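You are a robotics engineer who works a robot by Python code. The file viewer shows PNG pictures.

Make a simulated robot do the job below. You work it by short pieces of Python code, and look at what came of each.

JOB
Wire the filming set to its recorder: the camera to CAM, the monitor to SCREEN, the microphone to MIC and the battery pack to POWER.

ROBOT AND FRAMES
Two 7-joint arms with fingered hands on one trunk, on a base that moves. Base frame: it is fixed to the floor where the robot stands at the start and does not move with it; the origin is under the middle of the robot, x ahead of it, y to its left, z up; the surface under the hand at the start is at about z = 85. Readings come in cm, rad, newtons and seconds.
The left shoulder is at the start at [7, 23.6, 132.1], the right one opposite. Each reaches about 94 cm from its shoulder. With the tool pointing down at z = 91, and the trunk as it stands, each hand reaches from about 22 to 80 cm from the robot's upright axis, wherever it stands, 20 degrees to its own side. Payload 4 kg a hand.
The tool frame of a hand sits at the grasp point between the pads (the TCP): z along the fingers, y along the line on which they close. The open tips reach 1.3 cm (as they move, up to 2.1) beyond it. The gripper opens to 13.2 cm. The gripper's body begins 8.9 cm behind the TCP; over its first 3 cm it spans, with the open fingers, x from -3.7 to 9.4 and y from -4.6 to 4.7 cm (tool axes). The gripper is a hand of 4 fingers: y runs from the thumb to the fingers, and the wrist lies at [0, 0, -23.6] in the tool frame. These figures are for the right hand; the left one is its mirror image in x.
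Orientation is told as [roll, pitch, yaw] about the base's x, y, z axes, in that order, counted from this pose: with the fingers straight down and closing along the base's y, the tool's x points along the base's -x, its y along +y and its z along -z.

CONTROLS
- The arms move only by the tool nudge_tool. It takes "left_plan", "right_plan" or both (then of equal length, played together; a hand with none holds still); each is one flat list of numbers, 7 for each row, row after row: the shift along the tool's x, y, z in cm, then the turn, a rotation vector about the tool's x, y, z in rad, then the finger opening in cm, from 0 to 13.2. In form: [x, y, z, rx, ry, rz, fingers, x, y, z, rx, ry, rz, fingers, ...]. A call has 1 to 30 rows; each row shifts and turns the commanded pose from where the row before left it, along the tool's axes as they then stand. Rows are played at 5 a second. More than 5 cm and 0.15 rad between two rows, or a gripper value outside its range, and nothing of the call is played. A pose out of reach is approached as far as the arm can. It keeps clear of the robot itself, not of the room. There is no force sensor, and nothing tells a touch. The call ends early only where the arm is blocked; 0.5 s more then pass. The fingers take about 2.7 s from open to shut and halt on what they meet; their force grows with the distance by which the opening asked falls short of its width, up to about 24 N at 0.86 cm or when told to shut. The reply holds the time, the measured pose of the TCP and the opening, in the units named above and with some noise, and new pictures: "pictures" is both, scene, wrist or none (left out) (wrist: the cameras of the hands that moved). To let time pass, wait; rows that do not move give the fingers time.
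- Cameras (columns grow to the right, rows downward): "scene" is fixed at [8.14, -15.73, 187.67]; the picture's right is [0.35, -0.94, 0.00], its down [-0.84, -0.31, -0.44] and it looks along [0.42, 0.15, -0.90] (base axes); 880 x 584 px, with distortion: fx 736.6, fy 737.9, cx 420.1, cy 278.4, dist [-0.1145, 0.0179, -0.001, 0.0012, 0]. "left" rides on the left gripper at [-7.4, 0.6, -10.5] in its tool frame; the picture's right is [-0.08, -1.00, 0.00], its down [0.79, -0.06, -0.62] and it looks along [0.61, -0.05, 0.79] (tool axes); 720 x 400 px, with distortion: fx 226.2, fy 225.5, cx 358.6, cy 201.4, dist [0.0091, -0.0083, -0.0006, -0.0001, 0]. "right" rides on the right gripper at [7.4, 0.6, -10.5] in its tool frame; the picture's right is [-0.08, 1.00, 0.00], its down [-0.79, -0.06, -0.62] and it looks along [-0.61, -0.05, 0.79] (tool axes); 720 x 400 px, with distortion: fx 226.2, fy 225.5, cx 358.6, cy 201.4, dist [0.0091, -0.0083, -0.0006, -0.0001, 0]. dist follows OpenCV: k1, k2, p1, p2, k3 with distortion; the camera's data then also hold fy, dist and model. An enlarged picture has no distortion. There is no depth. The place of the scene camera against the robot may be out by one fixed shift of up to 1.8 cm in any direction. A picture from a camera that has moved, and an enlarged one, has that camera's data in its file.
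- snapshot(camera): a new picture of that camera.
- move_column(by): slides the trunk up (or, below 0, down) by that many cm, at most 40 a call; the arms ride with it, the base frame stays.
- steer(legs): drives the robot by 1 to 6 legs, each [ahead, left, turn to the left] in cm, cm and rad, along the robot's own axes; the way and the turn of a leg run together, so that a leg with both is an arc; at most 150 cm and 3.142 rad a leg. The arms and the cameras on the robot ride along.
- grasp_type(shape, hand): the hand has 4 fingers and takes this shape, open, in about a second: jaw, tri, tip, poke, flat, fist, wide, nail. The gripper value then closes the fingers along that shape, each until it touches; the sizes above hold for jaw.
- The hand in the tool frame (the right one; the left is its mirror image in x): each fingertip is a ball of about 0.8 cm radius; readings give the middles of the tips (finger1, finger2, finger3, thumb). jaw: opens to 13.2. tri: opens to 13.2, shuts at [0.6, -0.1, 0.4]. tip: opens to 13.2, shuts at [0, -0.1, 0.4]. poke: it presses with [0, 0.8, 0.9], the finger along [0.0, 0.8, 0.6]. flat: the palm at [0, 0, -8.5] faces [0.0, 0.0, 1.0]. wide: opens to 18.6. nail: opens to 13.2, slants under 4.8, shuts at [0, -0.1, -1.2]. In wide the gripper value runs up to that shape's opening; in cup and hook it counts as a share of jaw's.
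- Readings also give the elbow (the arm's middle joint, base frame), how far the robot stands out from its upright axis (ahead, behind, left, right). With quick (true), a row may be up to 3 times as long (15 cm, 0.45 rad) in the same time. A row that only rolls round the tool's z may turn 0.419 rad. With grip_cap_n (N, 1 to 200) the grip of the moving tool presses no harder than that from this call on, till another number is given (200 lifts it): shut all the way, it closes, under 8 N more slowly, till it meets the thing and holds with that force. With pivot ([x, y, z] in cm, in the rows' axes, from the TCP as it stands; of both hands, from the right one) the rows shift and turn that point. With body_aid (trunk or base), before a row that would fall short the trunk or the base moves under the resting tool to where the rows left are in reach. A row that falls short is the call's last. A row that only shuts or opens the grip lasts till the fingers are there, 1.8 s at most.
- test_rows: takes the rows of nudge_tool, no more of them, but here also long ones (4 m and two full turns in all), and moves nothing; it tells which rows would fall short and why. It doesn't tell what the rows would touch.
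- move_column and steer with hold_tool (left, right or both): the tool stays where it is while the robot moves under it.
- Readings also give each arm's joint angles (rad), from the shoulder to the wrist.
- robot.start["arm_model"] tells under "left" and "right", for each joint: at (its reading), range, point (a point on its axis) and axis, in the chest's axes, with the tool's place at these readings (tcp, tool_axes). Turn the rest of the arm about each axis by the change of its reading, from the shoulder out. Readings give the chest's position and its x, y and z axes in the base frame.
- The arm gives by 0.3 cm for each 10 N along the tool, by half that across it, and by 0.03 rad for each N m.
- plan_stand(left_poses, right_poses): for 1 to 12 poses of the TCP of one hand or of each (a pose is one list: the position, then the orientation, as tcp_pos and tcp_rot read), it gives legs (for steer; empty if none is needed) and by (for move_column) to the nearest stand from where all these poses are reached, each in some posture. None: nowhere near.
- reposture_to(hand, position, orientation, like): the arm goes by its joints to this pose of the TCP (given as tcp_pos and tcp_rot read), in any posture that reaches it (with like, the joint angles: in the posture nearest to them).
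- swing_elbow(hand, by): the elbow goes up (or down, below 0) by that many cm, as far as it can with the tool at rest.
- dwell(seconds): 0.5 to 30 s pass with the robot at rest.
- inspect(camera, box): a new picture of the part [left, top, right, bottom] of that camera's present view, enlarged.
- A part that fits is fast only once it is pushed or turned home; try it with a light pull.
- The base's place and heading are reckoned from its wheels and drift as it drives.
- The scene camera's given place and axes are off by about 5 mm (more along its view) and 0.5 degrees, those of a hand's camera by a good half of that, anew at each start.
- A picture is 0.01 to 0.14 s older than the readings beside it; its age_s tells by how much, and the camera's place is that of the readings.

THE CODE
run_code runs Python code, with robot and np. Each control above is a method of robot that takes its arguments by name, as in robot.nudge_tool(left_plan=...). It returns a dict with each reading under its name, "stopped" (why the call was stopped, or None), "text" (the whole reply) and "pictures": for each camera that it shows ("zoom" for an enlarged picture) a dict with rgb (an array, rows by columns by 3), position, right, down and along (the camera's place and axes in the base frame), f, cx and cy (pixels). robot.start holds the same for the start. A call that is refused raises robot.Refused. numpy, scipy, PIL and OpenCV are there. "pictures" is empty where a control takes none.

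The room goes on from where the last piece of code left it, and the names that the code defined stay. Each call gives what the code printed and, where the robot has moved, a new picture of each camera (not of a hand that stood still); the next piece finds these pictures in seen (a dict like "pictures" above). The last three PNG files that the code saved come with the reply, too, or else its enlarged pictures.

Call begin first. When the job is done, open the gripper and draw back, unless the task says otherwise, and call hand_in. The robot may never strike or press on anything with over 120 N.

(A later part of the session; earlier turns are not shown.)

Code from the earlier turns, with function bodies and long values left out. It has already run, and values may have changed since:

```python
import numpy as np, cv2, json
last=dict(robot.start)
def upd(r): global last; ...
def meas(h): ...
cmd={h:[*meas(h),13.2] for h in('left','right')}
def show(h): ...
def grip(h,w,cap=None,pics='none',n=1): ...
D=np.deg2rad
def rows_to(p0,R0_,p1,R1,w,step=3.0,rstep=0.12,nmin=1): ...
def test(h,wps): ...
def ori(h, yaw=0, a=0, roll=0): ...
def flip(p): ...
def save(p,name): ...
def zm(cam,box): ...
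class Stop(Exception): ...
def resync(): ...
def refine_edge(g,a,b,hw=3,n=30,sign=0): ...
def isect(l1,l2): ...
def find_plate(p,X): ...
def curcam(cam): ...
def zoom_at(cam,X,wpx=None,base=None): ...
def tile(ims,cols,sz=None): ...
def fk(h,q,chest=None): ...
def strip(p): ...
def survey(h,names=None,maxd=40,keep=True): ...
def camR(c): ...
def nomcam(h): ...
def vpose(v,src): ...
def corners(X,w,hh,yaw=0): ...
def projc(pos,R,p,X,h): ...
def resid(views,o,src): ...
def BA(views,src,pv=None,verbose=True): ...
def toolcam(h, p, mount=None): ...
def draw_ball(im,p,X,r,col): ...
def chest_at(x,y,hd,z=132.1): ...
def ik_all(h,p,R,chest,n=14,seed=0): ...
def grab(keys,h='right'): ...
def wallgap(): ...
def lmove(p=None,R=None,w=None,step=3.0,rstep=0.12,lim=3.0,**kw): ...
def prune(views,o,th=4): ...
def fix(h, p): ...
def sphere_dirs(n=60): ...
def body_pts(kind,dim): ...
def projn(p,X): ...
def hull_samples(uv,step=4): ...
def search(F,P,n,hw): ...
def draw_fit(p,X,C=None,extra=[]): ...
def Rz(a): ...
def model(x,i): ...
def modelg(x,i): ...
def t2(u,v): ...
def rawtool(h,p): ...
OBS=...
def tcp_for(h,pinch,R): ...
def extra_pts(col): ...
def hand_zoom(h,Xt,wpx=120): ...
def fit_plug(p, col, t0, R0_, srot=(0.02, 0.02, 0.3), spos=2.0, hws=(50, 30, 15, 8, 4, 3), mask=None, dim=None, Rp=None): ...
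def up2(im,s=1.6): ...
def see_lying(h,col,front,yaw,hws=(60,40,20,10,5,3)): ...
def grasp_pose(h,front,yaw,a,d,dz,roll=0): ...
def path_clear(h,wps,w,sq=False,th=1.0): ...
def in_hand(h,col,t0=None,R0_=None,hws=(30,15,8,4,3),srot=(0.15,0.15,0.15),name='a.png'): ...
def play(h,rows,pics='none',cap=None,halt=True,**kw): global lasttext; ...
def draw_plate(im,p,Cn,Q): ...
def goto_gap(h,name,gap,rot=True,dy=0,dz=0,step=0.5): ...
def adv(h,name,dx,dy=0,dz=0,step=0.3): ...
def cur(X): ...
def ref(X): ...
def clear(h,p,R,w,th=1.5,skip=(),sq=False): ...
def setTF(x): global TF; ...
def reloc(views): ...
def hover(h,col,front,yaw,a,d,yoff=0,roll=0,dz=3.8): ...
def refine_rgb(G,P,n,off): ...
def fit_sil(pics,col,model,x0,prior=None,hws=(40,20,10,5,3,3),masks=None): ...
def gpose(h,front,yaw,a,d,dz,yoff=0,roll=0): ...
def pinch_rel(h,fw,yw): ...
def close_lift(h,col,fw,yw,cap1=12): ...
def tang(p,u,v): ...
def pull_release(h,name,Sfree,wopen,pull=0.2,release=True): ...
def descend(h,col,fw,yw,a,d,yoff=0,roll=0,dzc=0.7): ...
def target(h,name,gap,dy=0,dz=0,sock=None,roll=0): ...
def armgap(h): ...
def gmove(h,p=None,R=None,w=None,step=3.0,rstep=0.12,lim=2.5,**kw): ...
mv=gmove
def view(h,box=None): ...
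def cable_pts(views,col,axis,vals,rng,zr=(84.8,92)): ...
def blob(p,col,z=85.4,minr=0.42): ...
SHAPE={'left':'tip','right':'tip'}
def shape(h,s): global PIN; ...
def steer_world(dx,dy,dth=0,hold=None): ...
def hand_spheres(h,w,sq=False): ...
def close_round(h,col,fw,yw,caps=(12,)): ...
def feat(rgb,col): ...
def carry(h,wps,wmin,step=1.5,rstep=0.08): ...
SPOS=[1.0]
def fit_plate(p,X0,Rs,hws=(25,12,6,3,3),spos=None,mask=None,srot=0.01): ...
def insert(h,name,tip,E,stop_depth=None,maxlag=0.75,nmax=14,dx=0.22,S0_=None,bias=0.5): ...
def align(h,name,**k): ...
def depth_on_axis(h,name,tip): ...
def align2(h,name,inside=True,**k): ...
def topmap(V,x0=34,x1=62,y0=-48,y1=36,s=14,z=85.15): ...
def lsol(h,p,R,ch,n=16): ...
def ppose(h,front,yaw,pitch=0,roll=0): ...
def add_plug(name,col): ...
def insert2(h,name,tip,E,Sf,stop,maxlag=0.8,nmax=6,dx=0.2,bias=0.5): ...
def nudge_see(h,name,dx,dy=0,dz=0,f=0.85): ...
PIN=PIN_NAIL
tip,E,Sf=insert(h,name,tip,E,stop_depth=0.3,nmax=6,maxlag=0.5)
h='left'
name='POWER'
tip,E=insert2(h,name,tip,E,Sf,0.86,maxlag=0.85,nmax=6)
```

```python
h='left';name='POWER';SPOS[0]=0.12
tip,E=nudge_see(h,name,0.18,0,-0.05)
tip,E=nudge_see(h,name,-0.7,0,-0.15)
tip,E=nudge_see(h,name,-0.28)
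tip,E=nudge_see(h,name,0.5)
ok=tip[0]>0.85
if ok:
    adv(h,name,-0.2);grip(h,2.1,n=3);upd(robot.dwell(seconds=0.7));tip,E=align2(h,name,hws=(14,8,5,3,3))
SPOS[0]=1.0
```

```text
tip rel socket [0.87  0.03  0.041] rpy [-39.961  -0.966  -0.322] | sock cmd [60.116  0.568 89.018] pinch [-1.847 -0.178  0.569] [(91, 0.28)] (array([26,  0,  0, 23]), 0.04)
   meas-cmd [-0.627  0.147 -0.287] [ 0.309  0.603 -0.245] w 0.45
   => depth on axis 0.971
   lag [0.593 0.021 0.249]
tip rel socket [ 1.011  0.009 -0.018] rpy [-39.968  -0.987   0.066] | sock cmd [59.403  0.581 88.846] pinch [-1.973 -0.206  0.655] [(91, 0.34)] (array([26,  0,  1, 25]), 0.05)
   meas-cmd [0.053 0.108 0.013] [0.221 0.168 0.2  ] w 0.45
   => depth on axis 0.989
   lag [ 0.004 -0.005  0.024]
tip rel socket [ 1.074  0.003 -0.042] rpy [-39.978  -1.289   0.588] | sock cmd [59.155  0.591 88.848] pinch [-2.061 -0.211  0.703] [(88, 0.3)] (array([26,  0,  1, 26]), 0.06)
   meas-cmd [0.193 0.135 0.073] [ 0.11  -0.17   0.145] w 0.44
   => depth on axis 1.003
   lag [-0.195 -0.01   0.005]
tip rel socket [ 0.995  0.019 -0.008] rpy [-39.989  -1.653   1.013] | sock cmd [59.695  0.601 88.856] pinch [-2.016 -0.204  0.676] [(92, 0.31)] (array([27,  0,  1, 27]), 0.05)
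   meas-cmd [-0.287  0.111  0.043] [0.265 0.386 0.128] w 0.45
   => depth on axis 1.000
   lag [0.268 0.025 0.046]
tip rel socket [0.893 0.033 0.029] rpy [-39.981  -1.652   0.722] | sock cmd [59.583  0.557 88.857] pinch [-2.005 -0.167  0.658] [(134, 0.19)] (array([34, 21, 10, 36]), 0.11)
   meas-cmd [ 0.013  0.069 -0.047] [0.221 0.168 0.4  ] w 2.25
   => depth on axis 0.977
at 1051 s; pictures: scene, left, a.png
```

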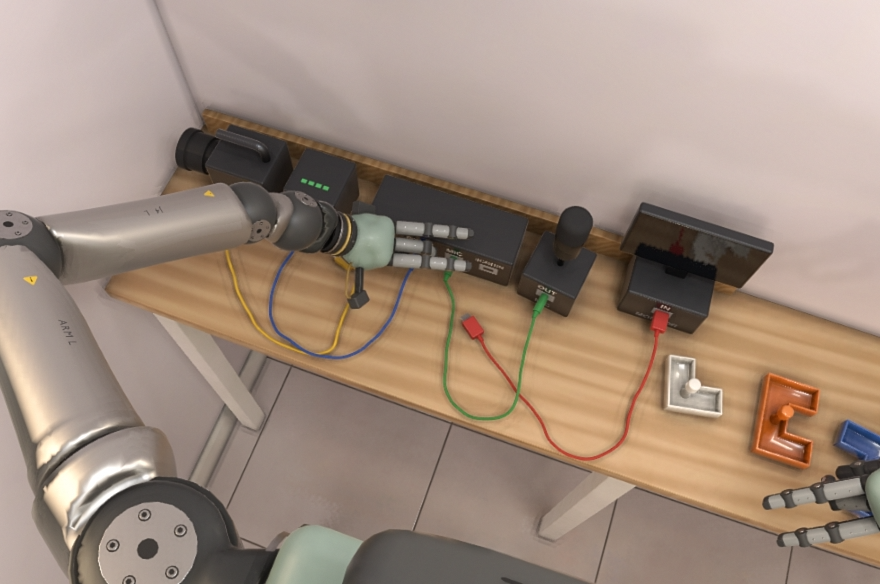

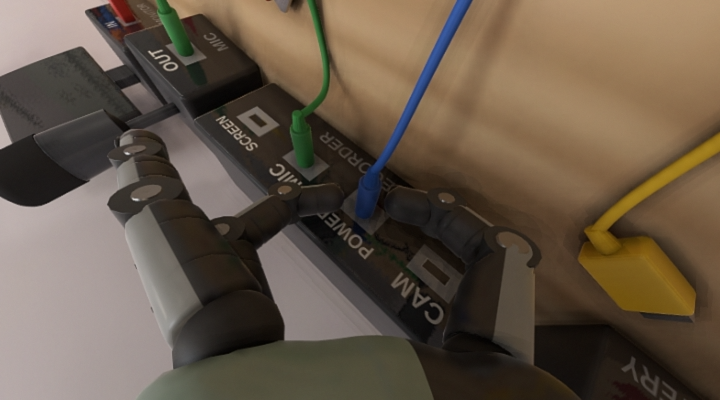

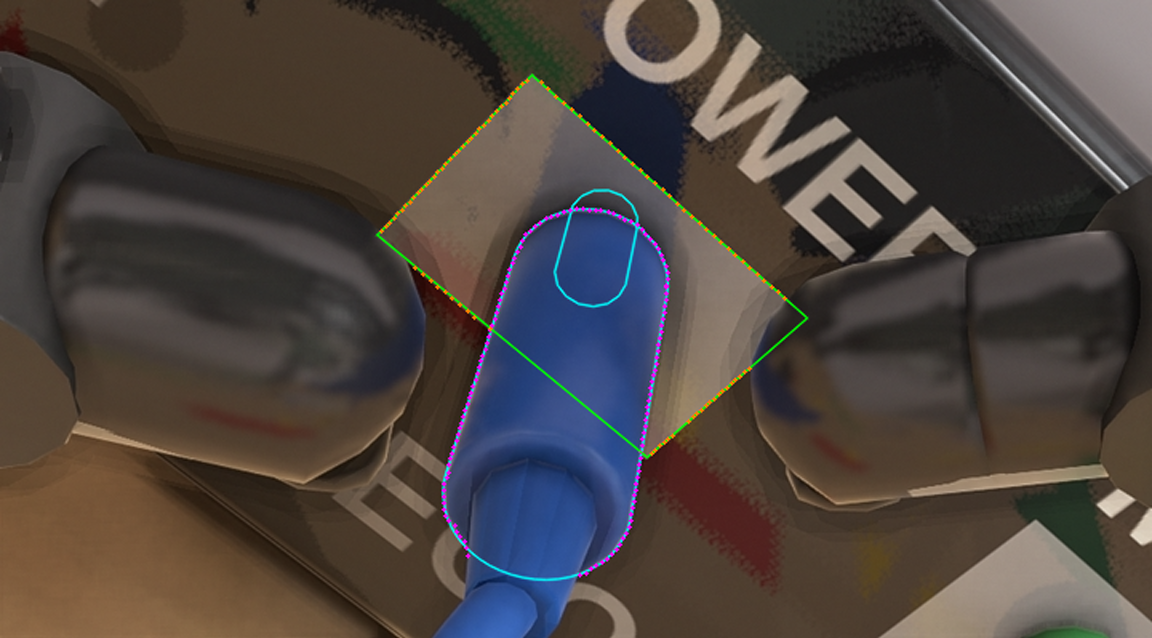

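```python
h='left'
P0=cmd[h][0].copy();R0=cmd[h][1].copy();z=R0[:,2]
wps=[(P0-1.6*z+[-0.4,0,0.1],R0),(P0-3.5*z+[-1.5,0,1.5],R0),(np.array([50,4,97.]),ori(h,-5,22,-15)),(np.array([46,5,99.]),ori(h,-10,12,0))]
path_clear(h,wps,2.1,th=1.5);test(h,wps)
for p_,R_ in wps: gmove(h,p_,R_,step=1.0 if p_[2]<95 else 2.5)
add_plug('POWER','blu');shape(h,'tip');show(h)
V=view(h,[0,0,720,400]);save(topmap(V,x0=33,x1=61,y0=-24,y1=32,s=20),'a.png')
grip(h,3.2,n=3)
fw,yw=see_lying(h,'yel',cur([55,13.5,85.41]),70);save(topmap(V,x0=33,x1=61,y0=-24,y1=32,s=20),'b.png')
```

```text
path clearance {('rec', 'thumb'): 1.12, ('rec', 'f2'): 1.14}
every row is in reach
left fingertips at the last pose, as now bent (base frame): [[41.7, -4.4, 99.7], [45.4, 3.4, 100.1], [46.1, -5.3, 100.7], [46.0, 7.2, 100.2]]
left pos [46.1   5.27 98.87] rot [0.004, 0.207, 2.965] w 12.28 cmd [46.  5. 99.] j [1.831, 1.051, -1.96, 2.199, -1.239, -0.157, 0.942] elb [26.1, 30.58, 135.66] t 1061.8
plug front (cmd frame) [55.542 12.78  85.724] yaw 71.6 pitch 0.03 [(114, 0.18)]
at 1066 s; pictures: scene, left, a.png, b.png
```

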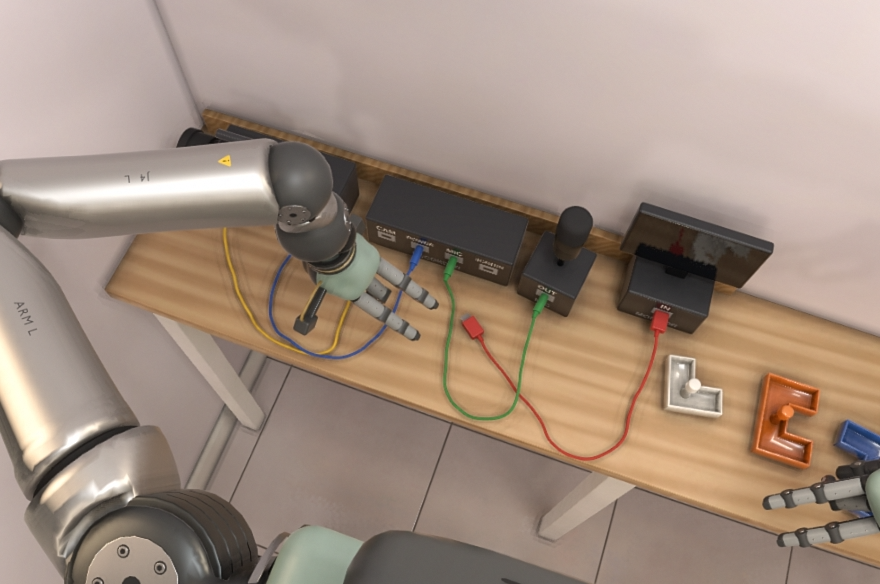

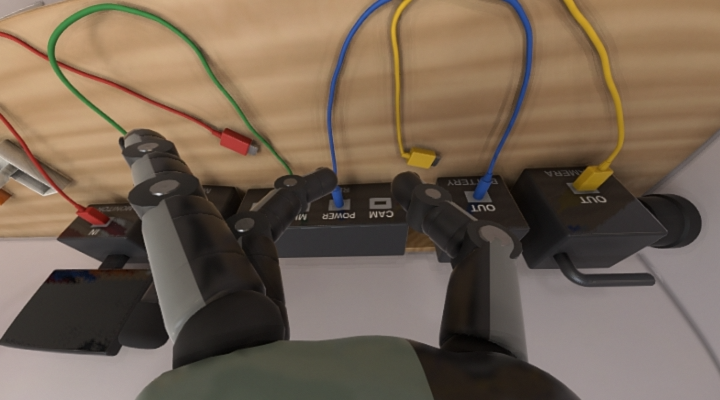

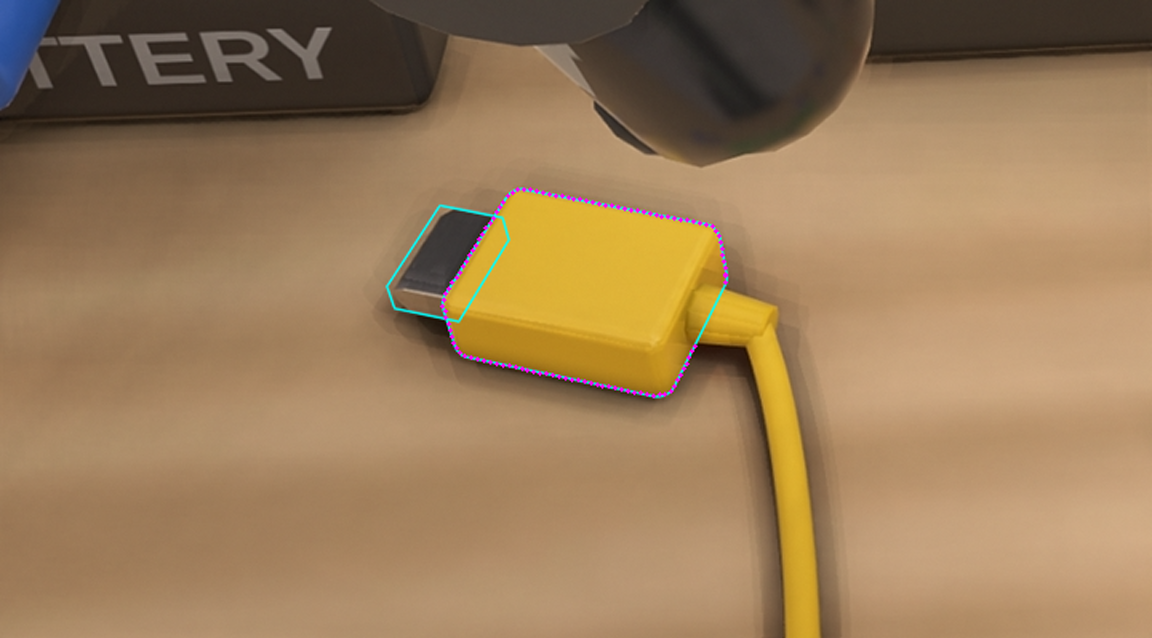

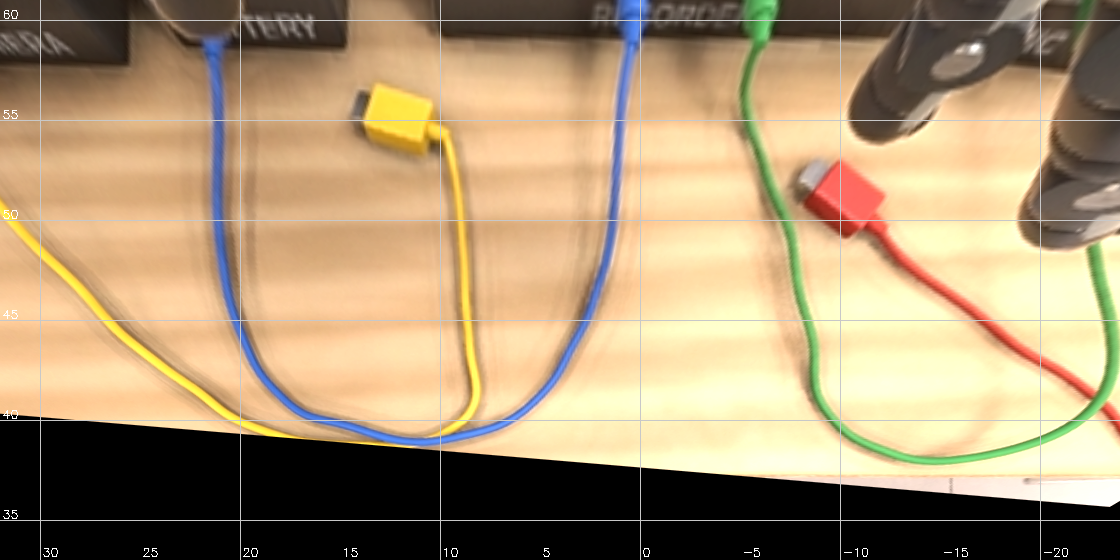

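```python
h='left';del OBS['yelR'];grip(h,0.4,n=3)
fw=np.array([fw[0]+0.1,fw[1]+0.05,85.41])
THUMB=np.array([0,-1.1,0.4])
def push_pose(fw,yw,R,d=2.6,gap=0.25,dz=0.62):
    u=Rz(D(yw))[:,0];n=-Rz(D(yw))[:,1]
    return fw-d*u+(1.95+gap)*n+[0,0,dz]-R@THUMB
for ya,a,ro in((-25,20,-12),(-10,22,-15),(-15,25,-18),(0,25,-20),(-35,15,-10)):
    R=ori(h,ya,a,ro);print(ya,a,ro,clear(h,push_pose(fw,yw,R),R,0.4,th=1.3,skip=('table',)),'|end',clear(h,push_pose(np.array([54.6,14.3,85.41]),-15,R,gap=0),R,0.4,th=1.3,skip=('table',)))
```

```text
-25 20 -12 [('battery', 'thumb', 0.39), ('p_POWER1', 'f3', 0.52), ('p_POWER2', 'f1', 0.53), ('p_POWER2', 'f3', 0.64)] |end [('p_battery1', 'thumb', 0.88), ('p_battery2', 'thumb', -0.45)]
-10 22 -15 [('p_POWER0', 'f3', 0.81), ('p_POWER1', 'f1', 1.18), ('p_POWER1', 'f3', 1.05), ('p_POWER2', 'f1', -0.31)] |end [('p_battery2', 'thumb', -0.65)]
-15 25 -18 [('p_POWER2', 'f1', -0.14)] |end [('p_battery2', 'thumb', -1.1)]
0 25 -20 [('rec', 'f3', 0.15), ('p_POWER1', 'f1', 0.33), ('p_POWER2', 'f1', 0.47)] |end [('p_battery2', 'thumb', 0.05)]
-35 15 -10 [('battery', 'thumb', -0.34), ('battery', 'palm', 1.18), ('p_POWER1', 'f3', 1.21), ('p_POWER2', 'f3', 0.02)] |end [('p_battery1', 'thumb', 0.32), ('p_battery2', 'thumb', -0.0)]
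at 1068 s; pictures: scene, left
```

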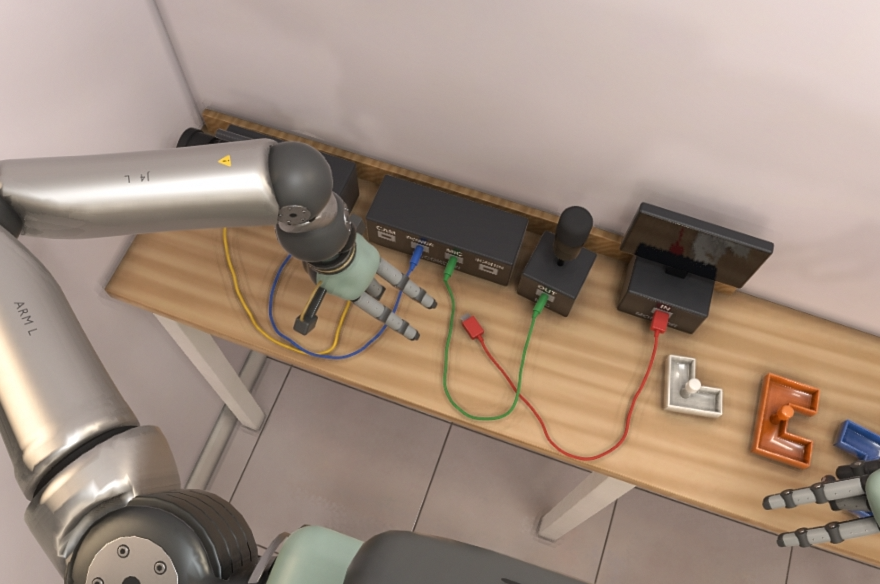

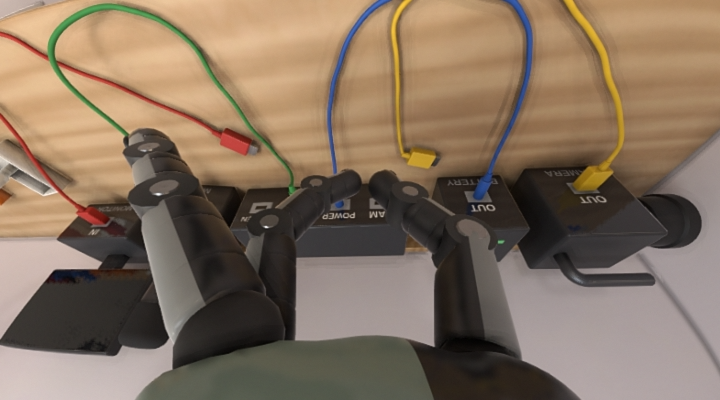

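```python
def minclear(h,P,R,w,sq=False,soft=0.6):
    c=clear(h,P,R,w,th=3,skip=('table',),sq=sq)
    return min([m+(soft if n.startswith('p_') and n.endswith('2') else 0) for n,t,m in c]+[3])
def best_att(fw,yw,gap=0.25,near=None):
    out=[]
    for ya in range(-60,11,10):
        for a in(8,16,24):
            for ro in(0,-7,-14,-21):
                R=ori(h,ya,a,ro);out.append((round(minclear(h,push_pose(fw,yw,R,gap=gap),R,0.4),2),ya,a,ro))
    out.sort(reverse=True);return out[:5]
print(best_att(fw,yw));print(best_att(np.array([55,13,85.41]),30));print(best_att(np.array([54.6,14.3,85.41]),-15))
```

```text
[(1.1, -10, 16, -21), (1.05, -10, 24, -21), (0.89, -60, 8, 0), (0.87, -20, 24, -21), (0.68, -50, 8, 0)]
[(2.98, -40, 24, 0), (2.77, -40, 24, -7), (2.56, -40, 16, 0), (2.56, -50, 24, 0), (2.41, -40, 24, -14)]
[(2.08, -60, 8, 0), (1.74, -50, 8, 0), (1.67, -60, 8, -7), (1.57, -30, 16, 0), (1.56, -30, 8, 0)]
at 1068 s; pictures: none, as the robot has not moved
```

```python
h='left';R=ori(h,-10,20,-21)
P=push_pose(fw,yw,R)
wps=[(P+[-2,0,7],R),(P+[-0.3,0,2.6],R)];path_clear(h,wps+[(P,R)],0.4)
for p_,R_ in wps: gmove(h,p_,R_,step=2)
fw,yw=see_lying(h,'yel',fw,yw)
P=push_pose(fw,yw,R);mv(h,P+[0,0,1.5],R,step=0.8);mv(h,P,R,step=0.4);show(h)
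n=-Rz(D(yw-8))[:,1];mv(h,P-1.5*n,R,step=0.3)
fw,yw=see_lying(h,'yel',fw+[-0.4,0.1,0],yw-15)
save(view(h,[150,40,600,290])['rgb'],'b.png')
```

```text
path clearance {('table', 'thumb'): 0.36, ('p_POWER2', 'f1'): 0.61}
plug front (cmd frame) [55.799 12.653 85.28 ] yaw 71.75 pitch 0.22 [(239, 0.24)]
left pos [56.63  8.88 86.84] rot [0.388, 0.326, 3.099] w 0.47 cmd [56.784  8.64  86.645] j [1.477, 1.079, -2.014, 1.623, -0.585, 0.127, 0.445] elb [25.05, 30.88, 128.78] t 1078.2
plug front (cmd frame) [56.52  12.504 84.261] yaw 47.23 pitch 0.01 [(44, 0.7)]
at 1082 s; pictures: scene, left, a.png, b.png
```

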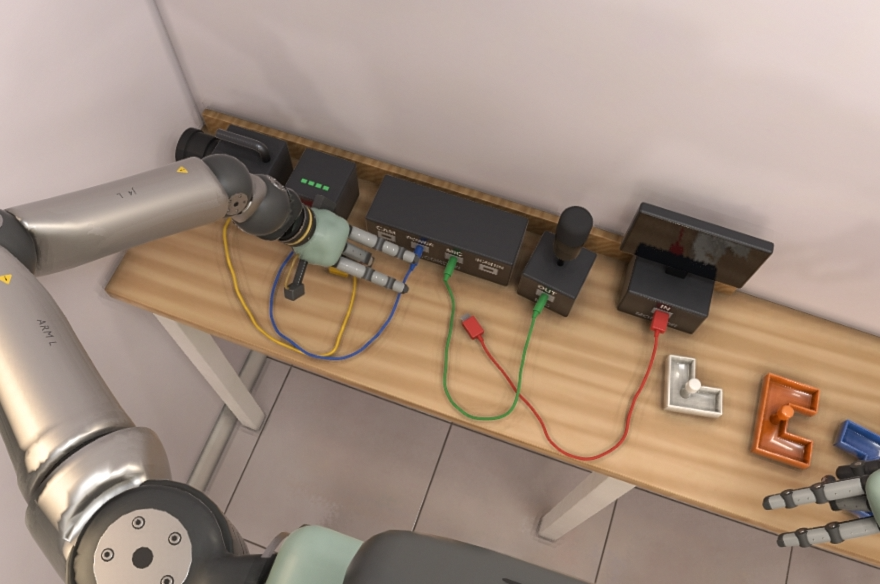

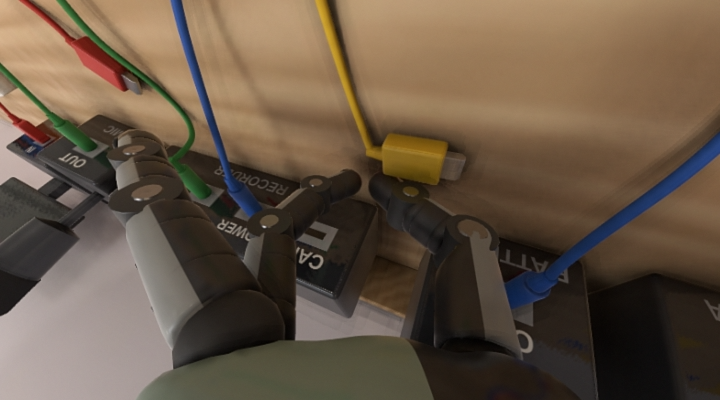

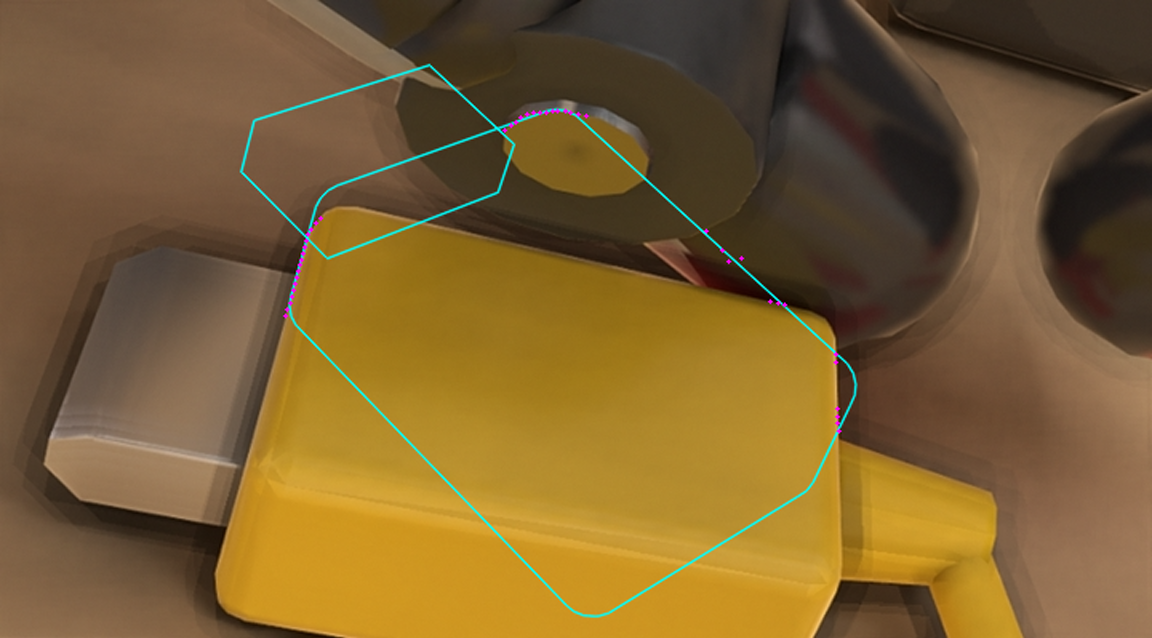

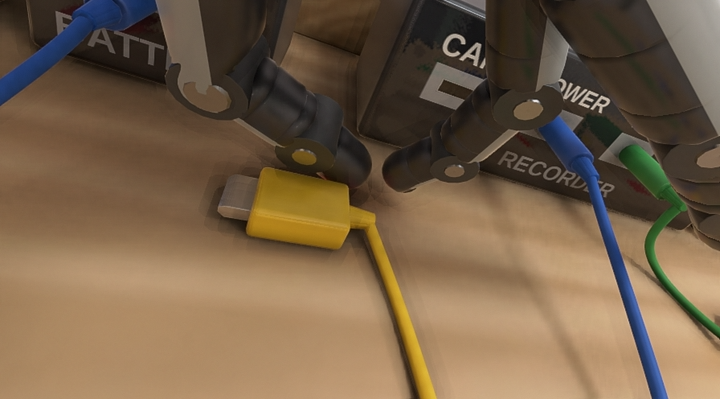

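```python
h='left'
th=cmd[h][0]+cmd[h][1]@THUMB;print(th)
R=ori(h,-15,20,-14)
w1=(th+[-2.2,0.1,0]-R@THUMB,R);R2=ori(h,-25,18,-6);w2=(th+[-4.6,0.6,0]-R2@THUMB,R2)
path_clear(h,[w1,w2],0.4)
mv(h,*w1,step=0.35);ims=[view(h,[100,0,620,289])['rgb']]
mv(h,*w2,step=0.35);ims.append(view(h,[100,0,620,289])['rgb'])
save(tile([i[:396] for i in ims],2),'b.png')
```

```text
[55.729 10.158 85.9  ]
path clearance {('table', 'thumb'): 0.23, ('table', 'f2'): 0.43, ('p_POWER2', 'f1'): 0.4, ('p_POWER2', 'f3'): 0.3}
at 1092 s; pictures: scene, left, b.png
```

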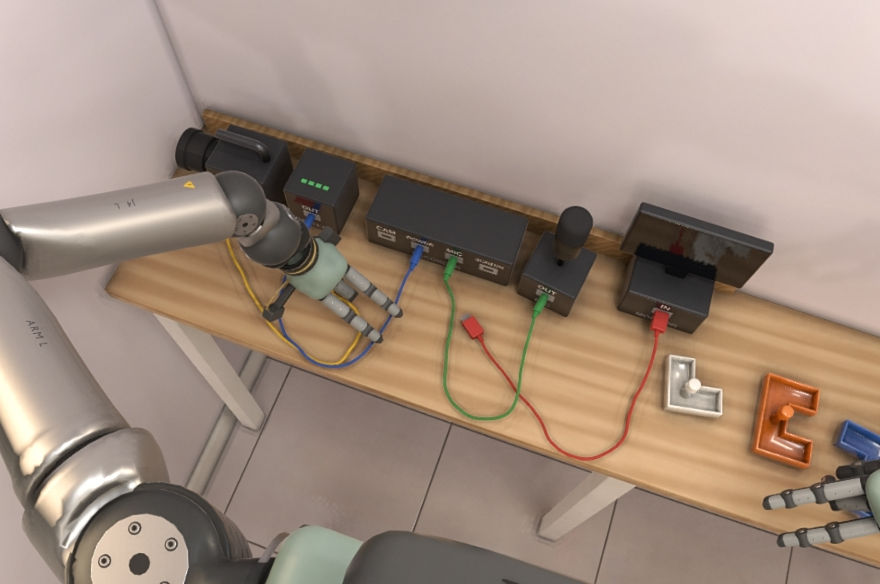

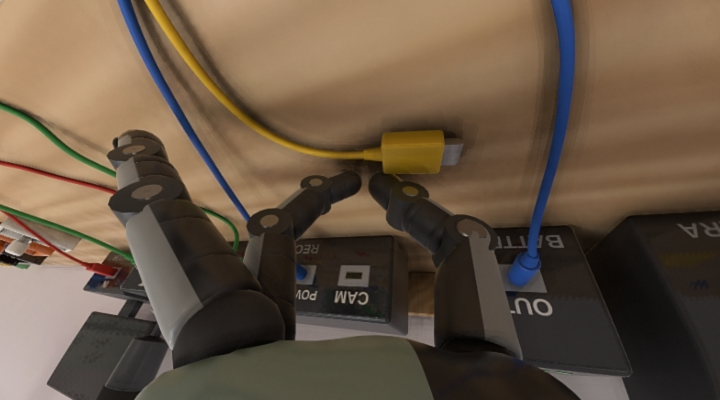

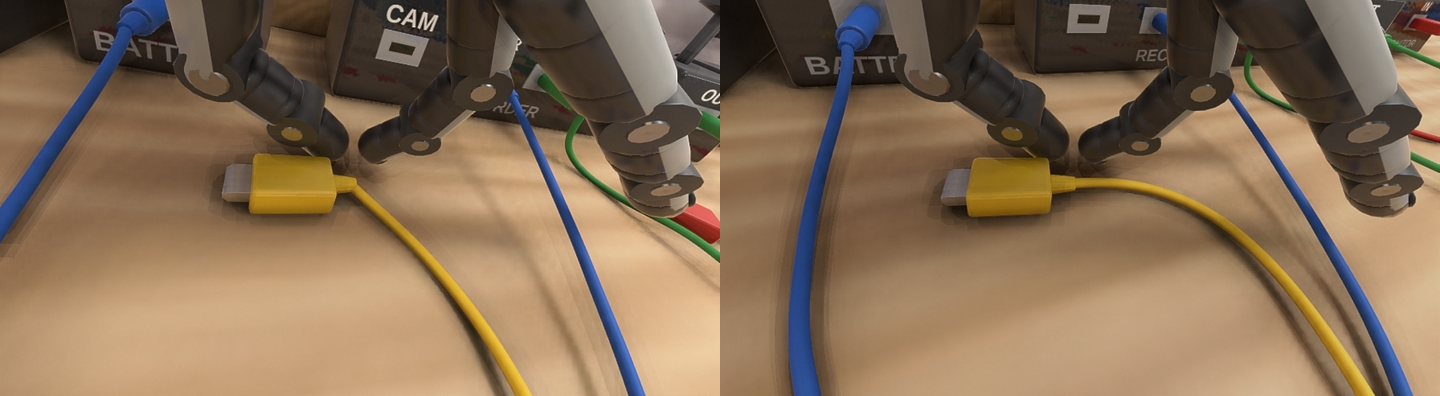

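```python
h='left';show(h);print(SHAPE,PIN)
V=fix(h,zm(h,[0,0,720,400]));save(topmap(V,x0=36,x1=61,y0=-8,y1=26,s=26),'b.png')
th=cmd[h][0]+cmd[h][1]@THUMB
yw=64;u=Rz(D(yw))[:,0];n=-Rz(D(yw))[:,1];g=th+2.7*u-1.95*n;g[2]=85.41
fw,yw=see_lying(h,'yel',g,yw)
```

```text
left pos [50.51  9.97 86.65] rot [0.109, 0.316, 2.743] w 0.51 cmd [50.571  9.855 86.393] j [1.548, 1.143, -2.065, 1.85, -0.738, -0.119, 0.213] elb [23.48, 32.24, 130.16] t 1092.2
{'left': 'tip', 'right': 'tip'} [ 0.   -0.08  0.42]
plug front (cmd frame) [49.815 14.188 85.169] yaw 78.01 pitch 0.4 [(267, 0.22)]
at 1093 s; pictures: scene, b.png, a.png
```

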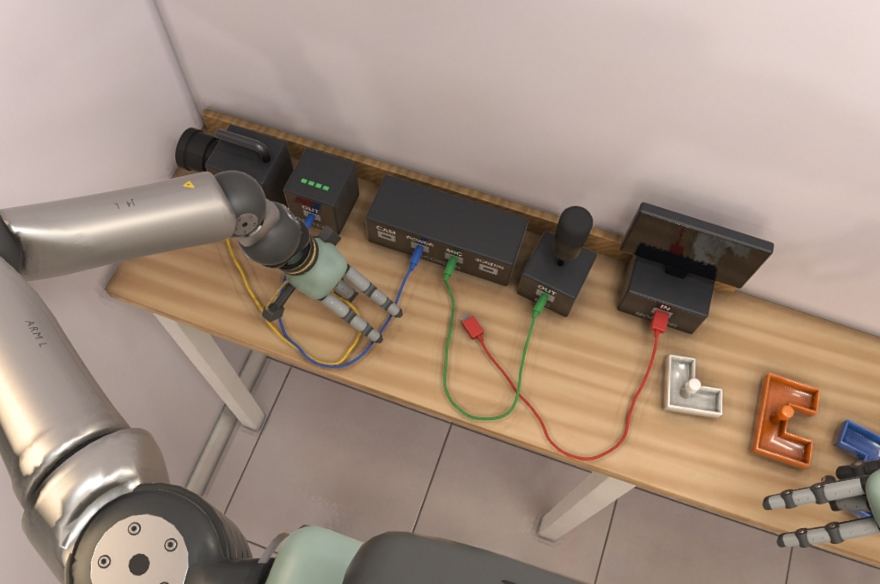

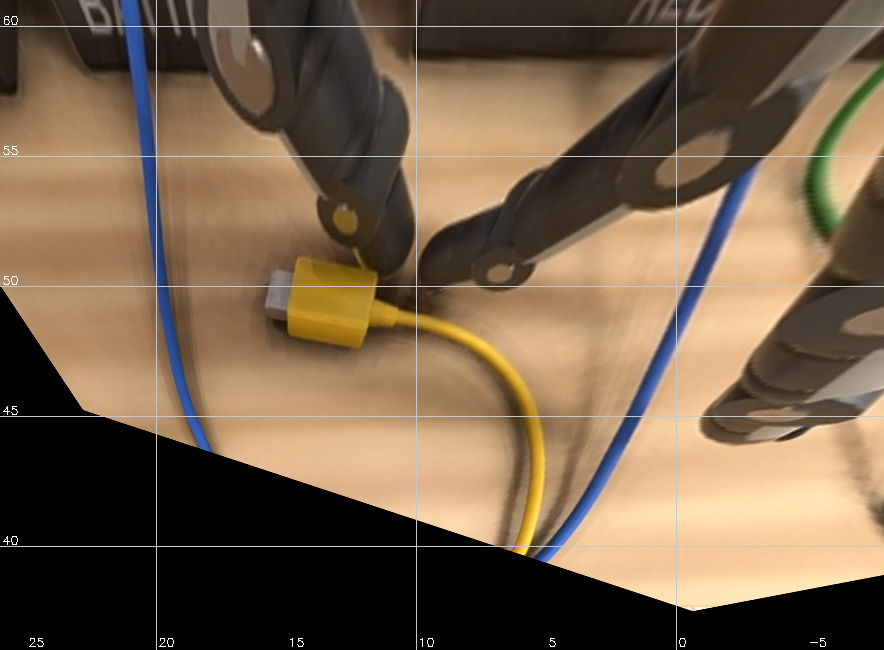

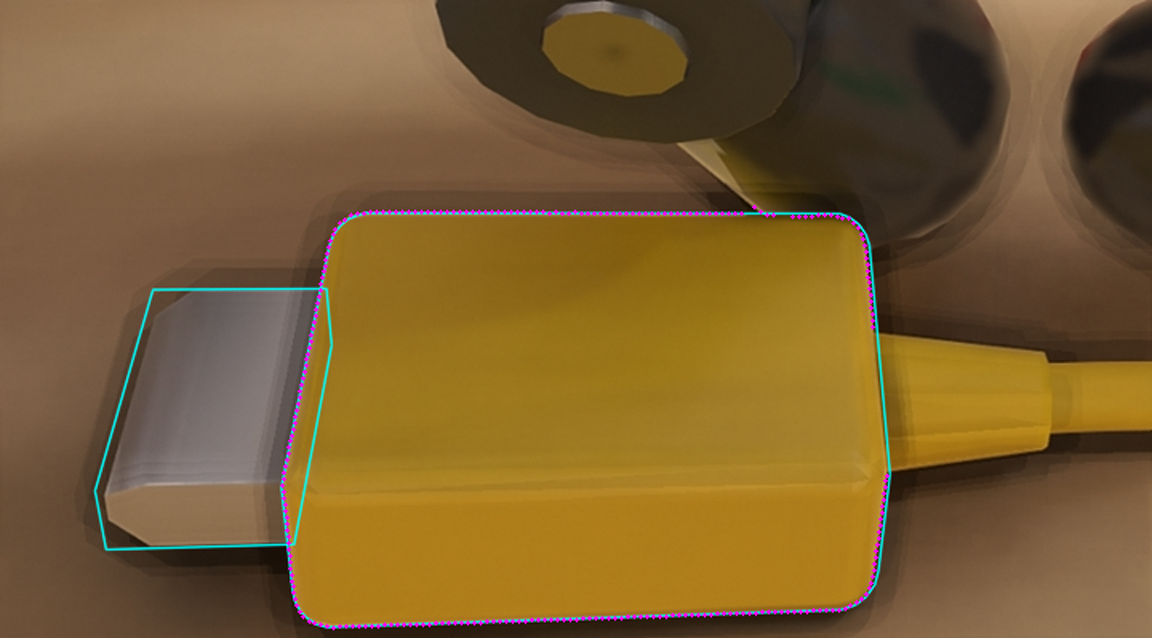

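```python
h='left';R=cmd[h][1]
P=cmd[h][0]+[-2.1,1.0,0.05];path_clear(h,[(P,R)],0.4)
mv(h,P,R,step=0.35)
mv(h,P+[0.7,-0.3,0],R,step=0.35);mv(h,P+[0.7,-0.3,3.2],R,step=1)
upd(robot.dwell(seconds=1))
V=fix(h,zm(h,[0,0,720,400]));save(topmap(V,x0=36,x1=61,y0=-8,y1=26,s=26),'b.png')
fw,yw=see_lying(h,'yel',fw+[-1.2,0.4,0.2],62)
```

```text
path clearance {('table', 'thumb'): 0.24, ('table', 'f2'): 0.43}
plug front (cmd frame) [48.271 13.887 85.648] yaw 67.93 pitch -0.0 [(70, 0.75)]
at 1103 s; pictures: scene, left, b.png, a.png
```

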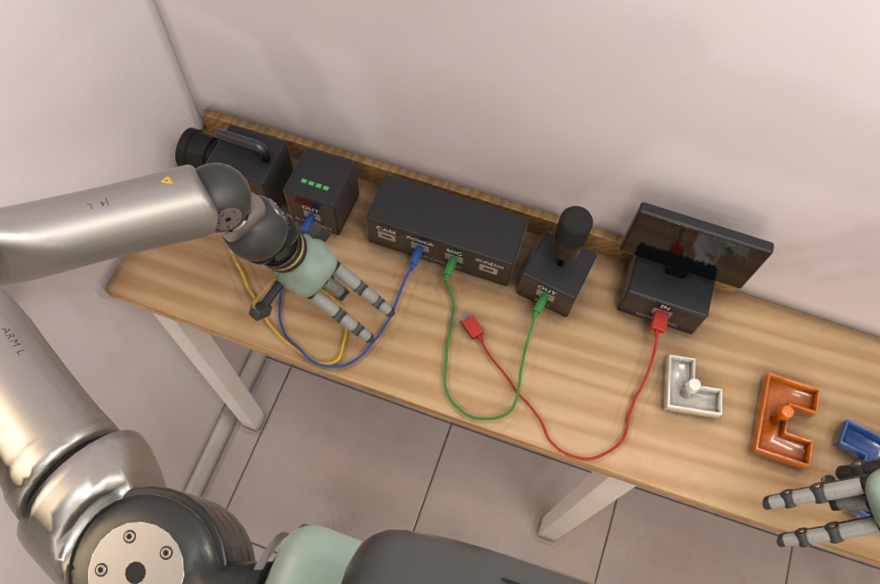

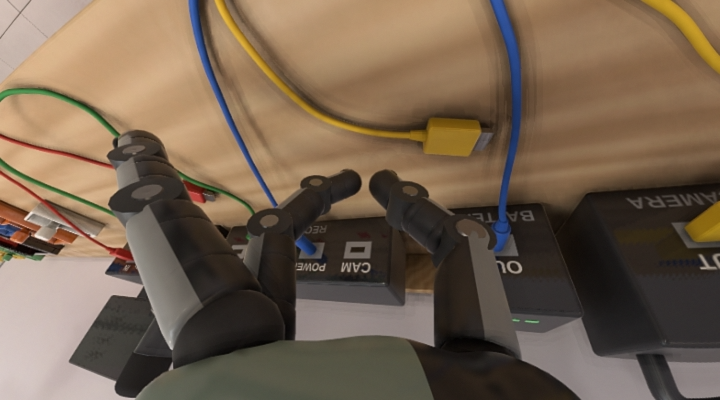

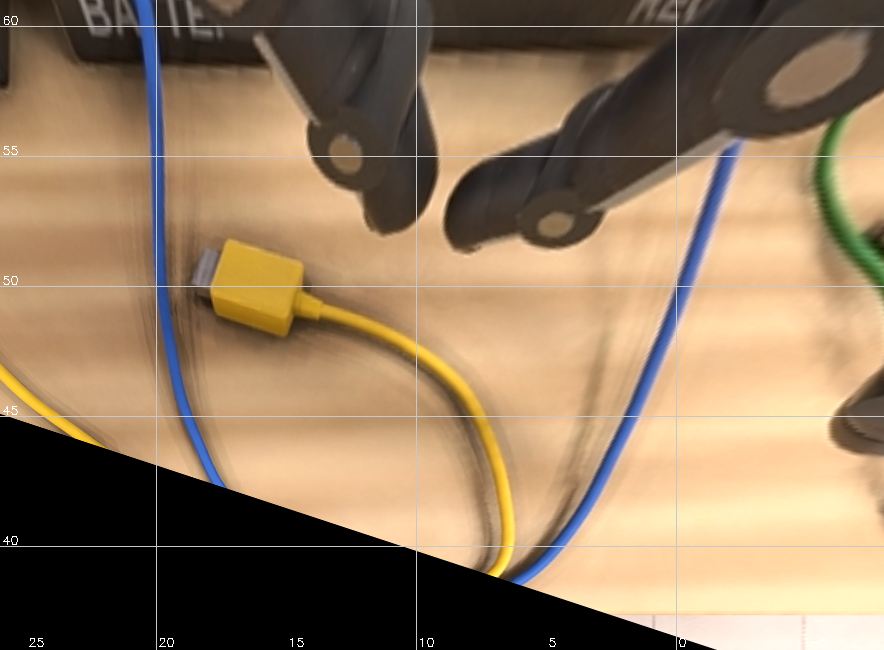

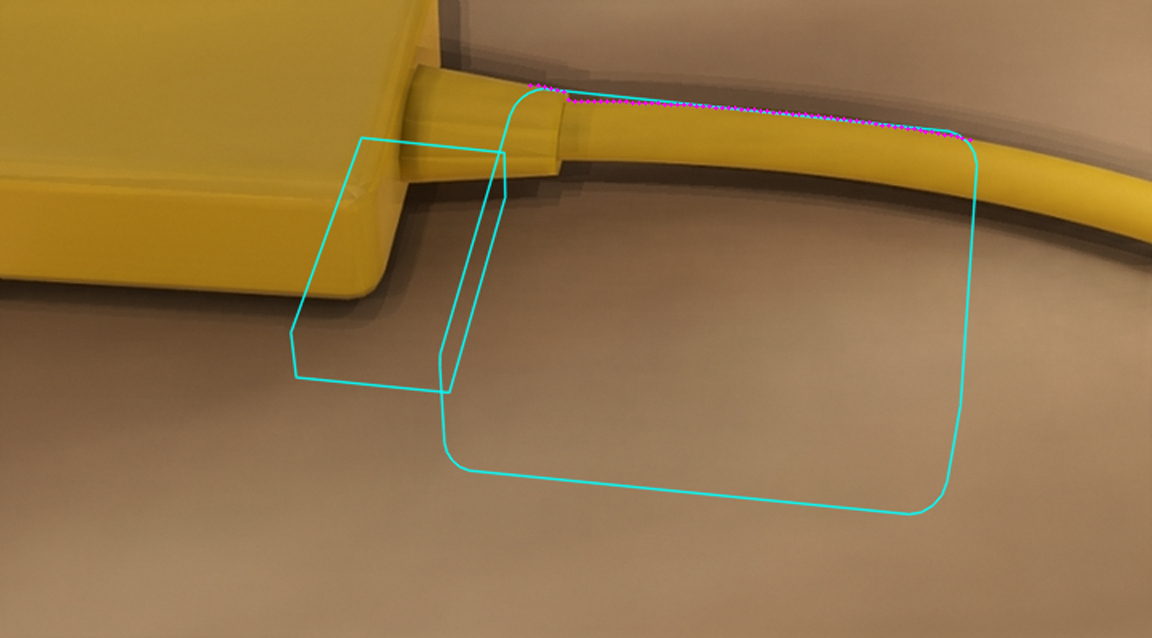

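```python
h='left'
wps=[(cmd[h][0]+[-1,1,3],ori(h,-10,22)),(np.array([48,13.5,92.5]),ori(h,45,26))]
path_clear(h,wps,3.2,th=1.5);test(h,wps)
for p_,R_ in wps: gmove(h,p_,R_,w=3.2,step=2,lim=3)
show(h)
V=view(h,[0,0,720,400]);save(topmap(V,x0=36,x1=61,y0=-8,y1=26,s=26),'b.png')
fw,yw=see_lying(h,'yel',cur([50.2,17.5,85.41]),70)
for yo in(0,-10,-15,-20,-25):
    for a in(22,30):
        P,R=gpose(h,fw,yw,a,2.3,0.7,yoff=yo,roll=-2);print(yo,a,clear(h,P,R,3.2,th=1.2,skip=('table',)))
```

```text
path clearance {}
every row is in reach
left fingertips at the last pose, as now bent (base frame): [[53.4, 4.6, 92.7], [48.8, 13.3, 92.1], [56.2, 7.7, 94.6], [47.3, 14.7, 92.2]]
left pos [47.99 13.66 92.46] rot [-0.004, 0.456, -2.354] w 2.94 cmd [48.  13.5 92.5] j [1.658, 0.942, -2.065, 2.086, -1.339, -0.59, 1.951] elb [29.25, 28.11, 132.87] t 1111.1
plug front (cmd frame) [50.506 16.79  85.388] yaw 70.98 pitch 0.13 [(162, 0.17)]
0 22 [('battery', 'f3', 0.55), ('rec', 'f1', 0.4)]
0 30 [('battery', 'f3', 0.83), ('rec', 'f1', 0.39)]
-10 22 [('rec', 'f3', 1.04)]
-10 30 [('rec', 'f3', 0.83)]
-15 22 [('rec', 'f3', 0.4)]
-15 30 [('rec', 'f3', 0.32)]
-20 22 [('rec', 'f3', 0.27)]
-20 30 [('rec', 'f3', 0.43)]
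-25 22 [('rec', 'f3', 0.7)]
-25 30 [('rec', 'f3', 0.91)]
at 1112 s; pictures: scene, left, b.png, a.png
```

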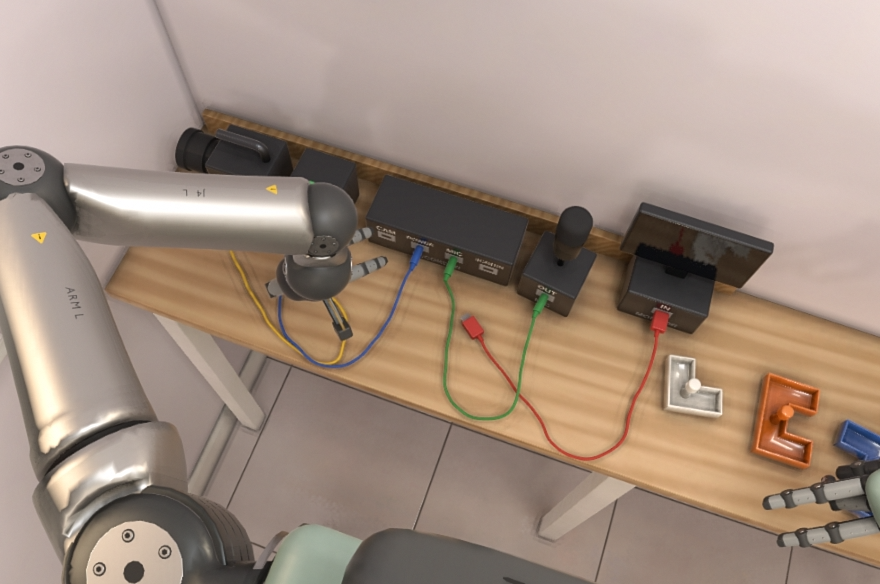

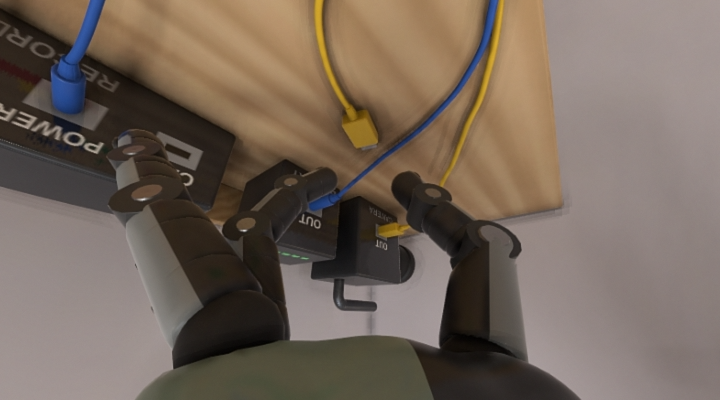

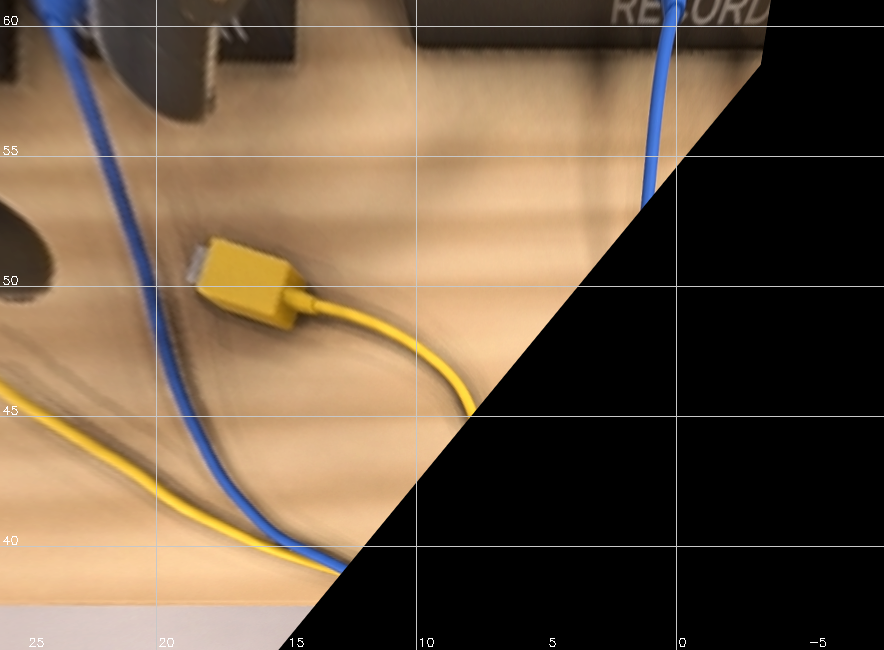

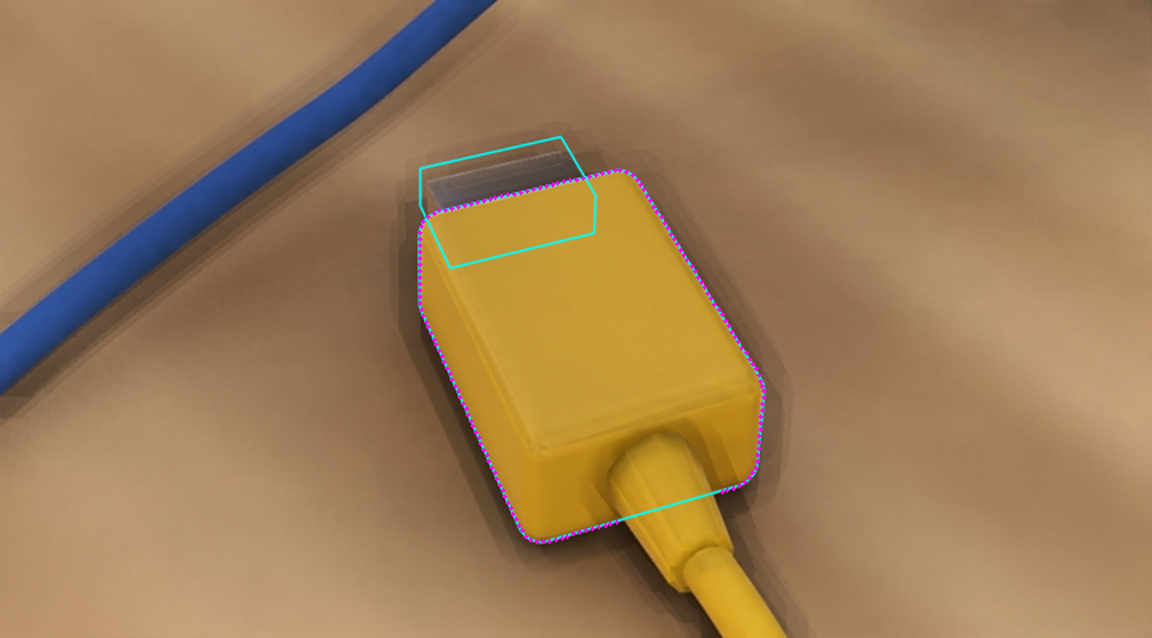

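```python
h='left';A=26;YO=-8
P,R=gpose(h,fw,yw,A,2.3,3.2,yoff=YO,roll=-1)
wps=[(P+[-1.5,0,2],R),(P,R)];path_clear(h,wps+[(P-[0,0,2.5],R)],3.2,th=1.2);test(h,wps+[(P-[0,0,2.6],R)])
for p_,R_ in wps: gmove(h,p_,R_,w=3.2,step=1.5,lim=3)
fw,yw=see_lying(h,'yel',fw,yw)
fw,yw=descend(h,'yel',fw,yw,A,2.3,yoff=YO,roll=-1,dzc=0.72);show(h);print(last['left_fingertips'])
```

```text
path clearance {('table', 'thumb'): 0.4, ('table', 'f2'): 0.47, ('table', 'f1'): 0.76}
every row is in reach
left fingertips at the last pose, as now bent (base frame): [[57.7, 7.7, 86.8], [52.0, 13.8, 85.9], [59.4, 11.5, 88.6], [47.5, 16.0, 86.0]]
plug front (cmd frame) [50.723 16.901 85.38 ] yaw 70.86 pitch 0.47 [(184, 0.27)]
[]
plug front (cmd frame) [50.586 16.924 85.281] yaw 70.76 pitch 0.59 [(188, 0.22)]
pinch rel plug front [-2.277 -0.14   1.45 ] meas-cmd [-0.09   0.199  0.051]
plug front (cmd frame) [50.652 16.89  85.081] yaw 70.72 pitch 0.42 [(188, 0.17)]
pinch rel plug front [-2.29   0.071  0.72 ] meas-cmd [-0.15   0.265  0.38 ]
left pos [49.66 14.82 86.56] rot [0.01, 0.456, -2.036] w 3.14 cmd [49.81  14.555 86.18 ] j [1.574, 0.766, -2.162, 1.822, -1.255, -0.524, 2.208] elb [33.43, 23.92, 130.81] t 1118.4
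[[-2.33, 10.35, -1.3], [0.01, 2.46, 0.62], [2.35, 10.14, -1.06], [-0.04, -2.5, 0.27]]
at 1118 s; pictures: scene, left, a.png
```

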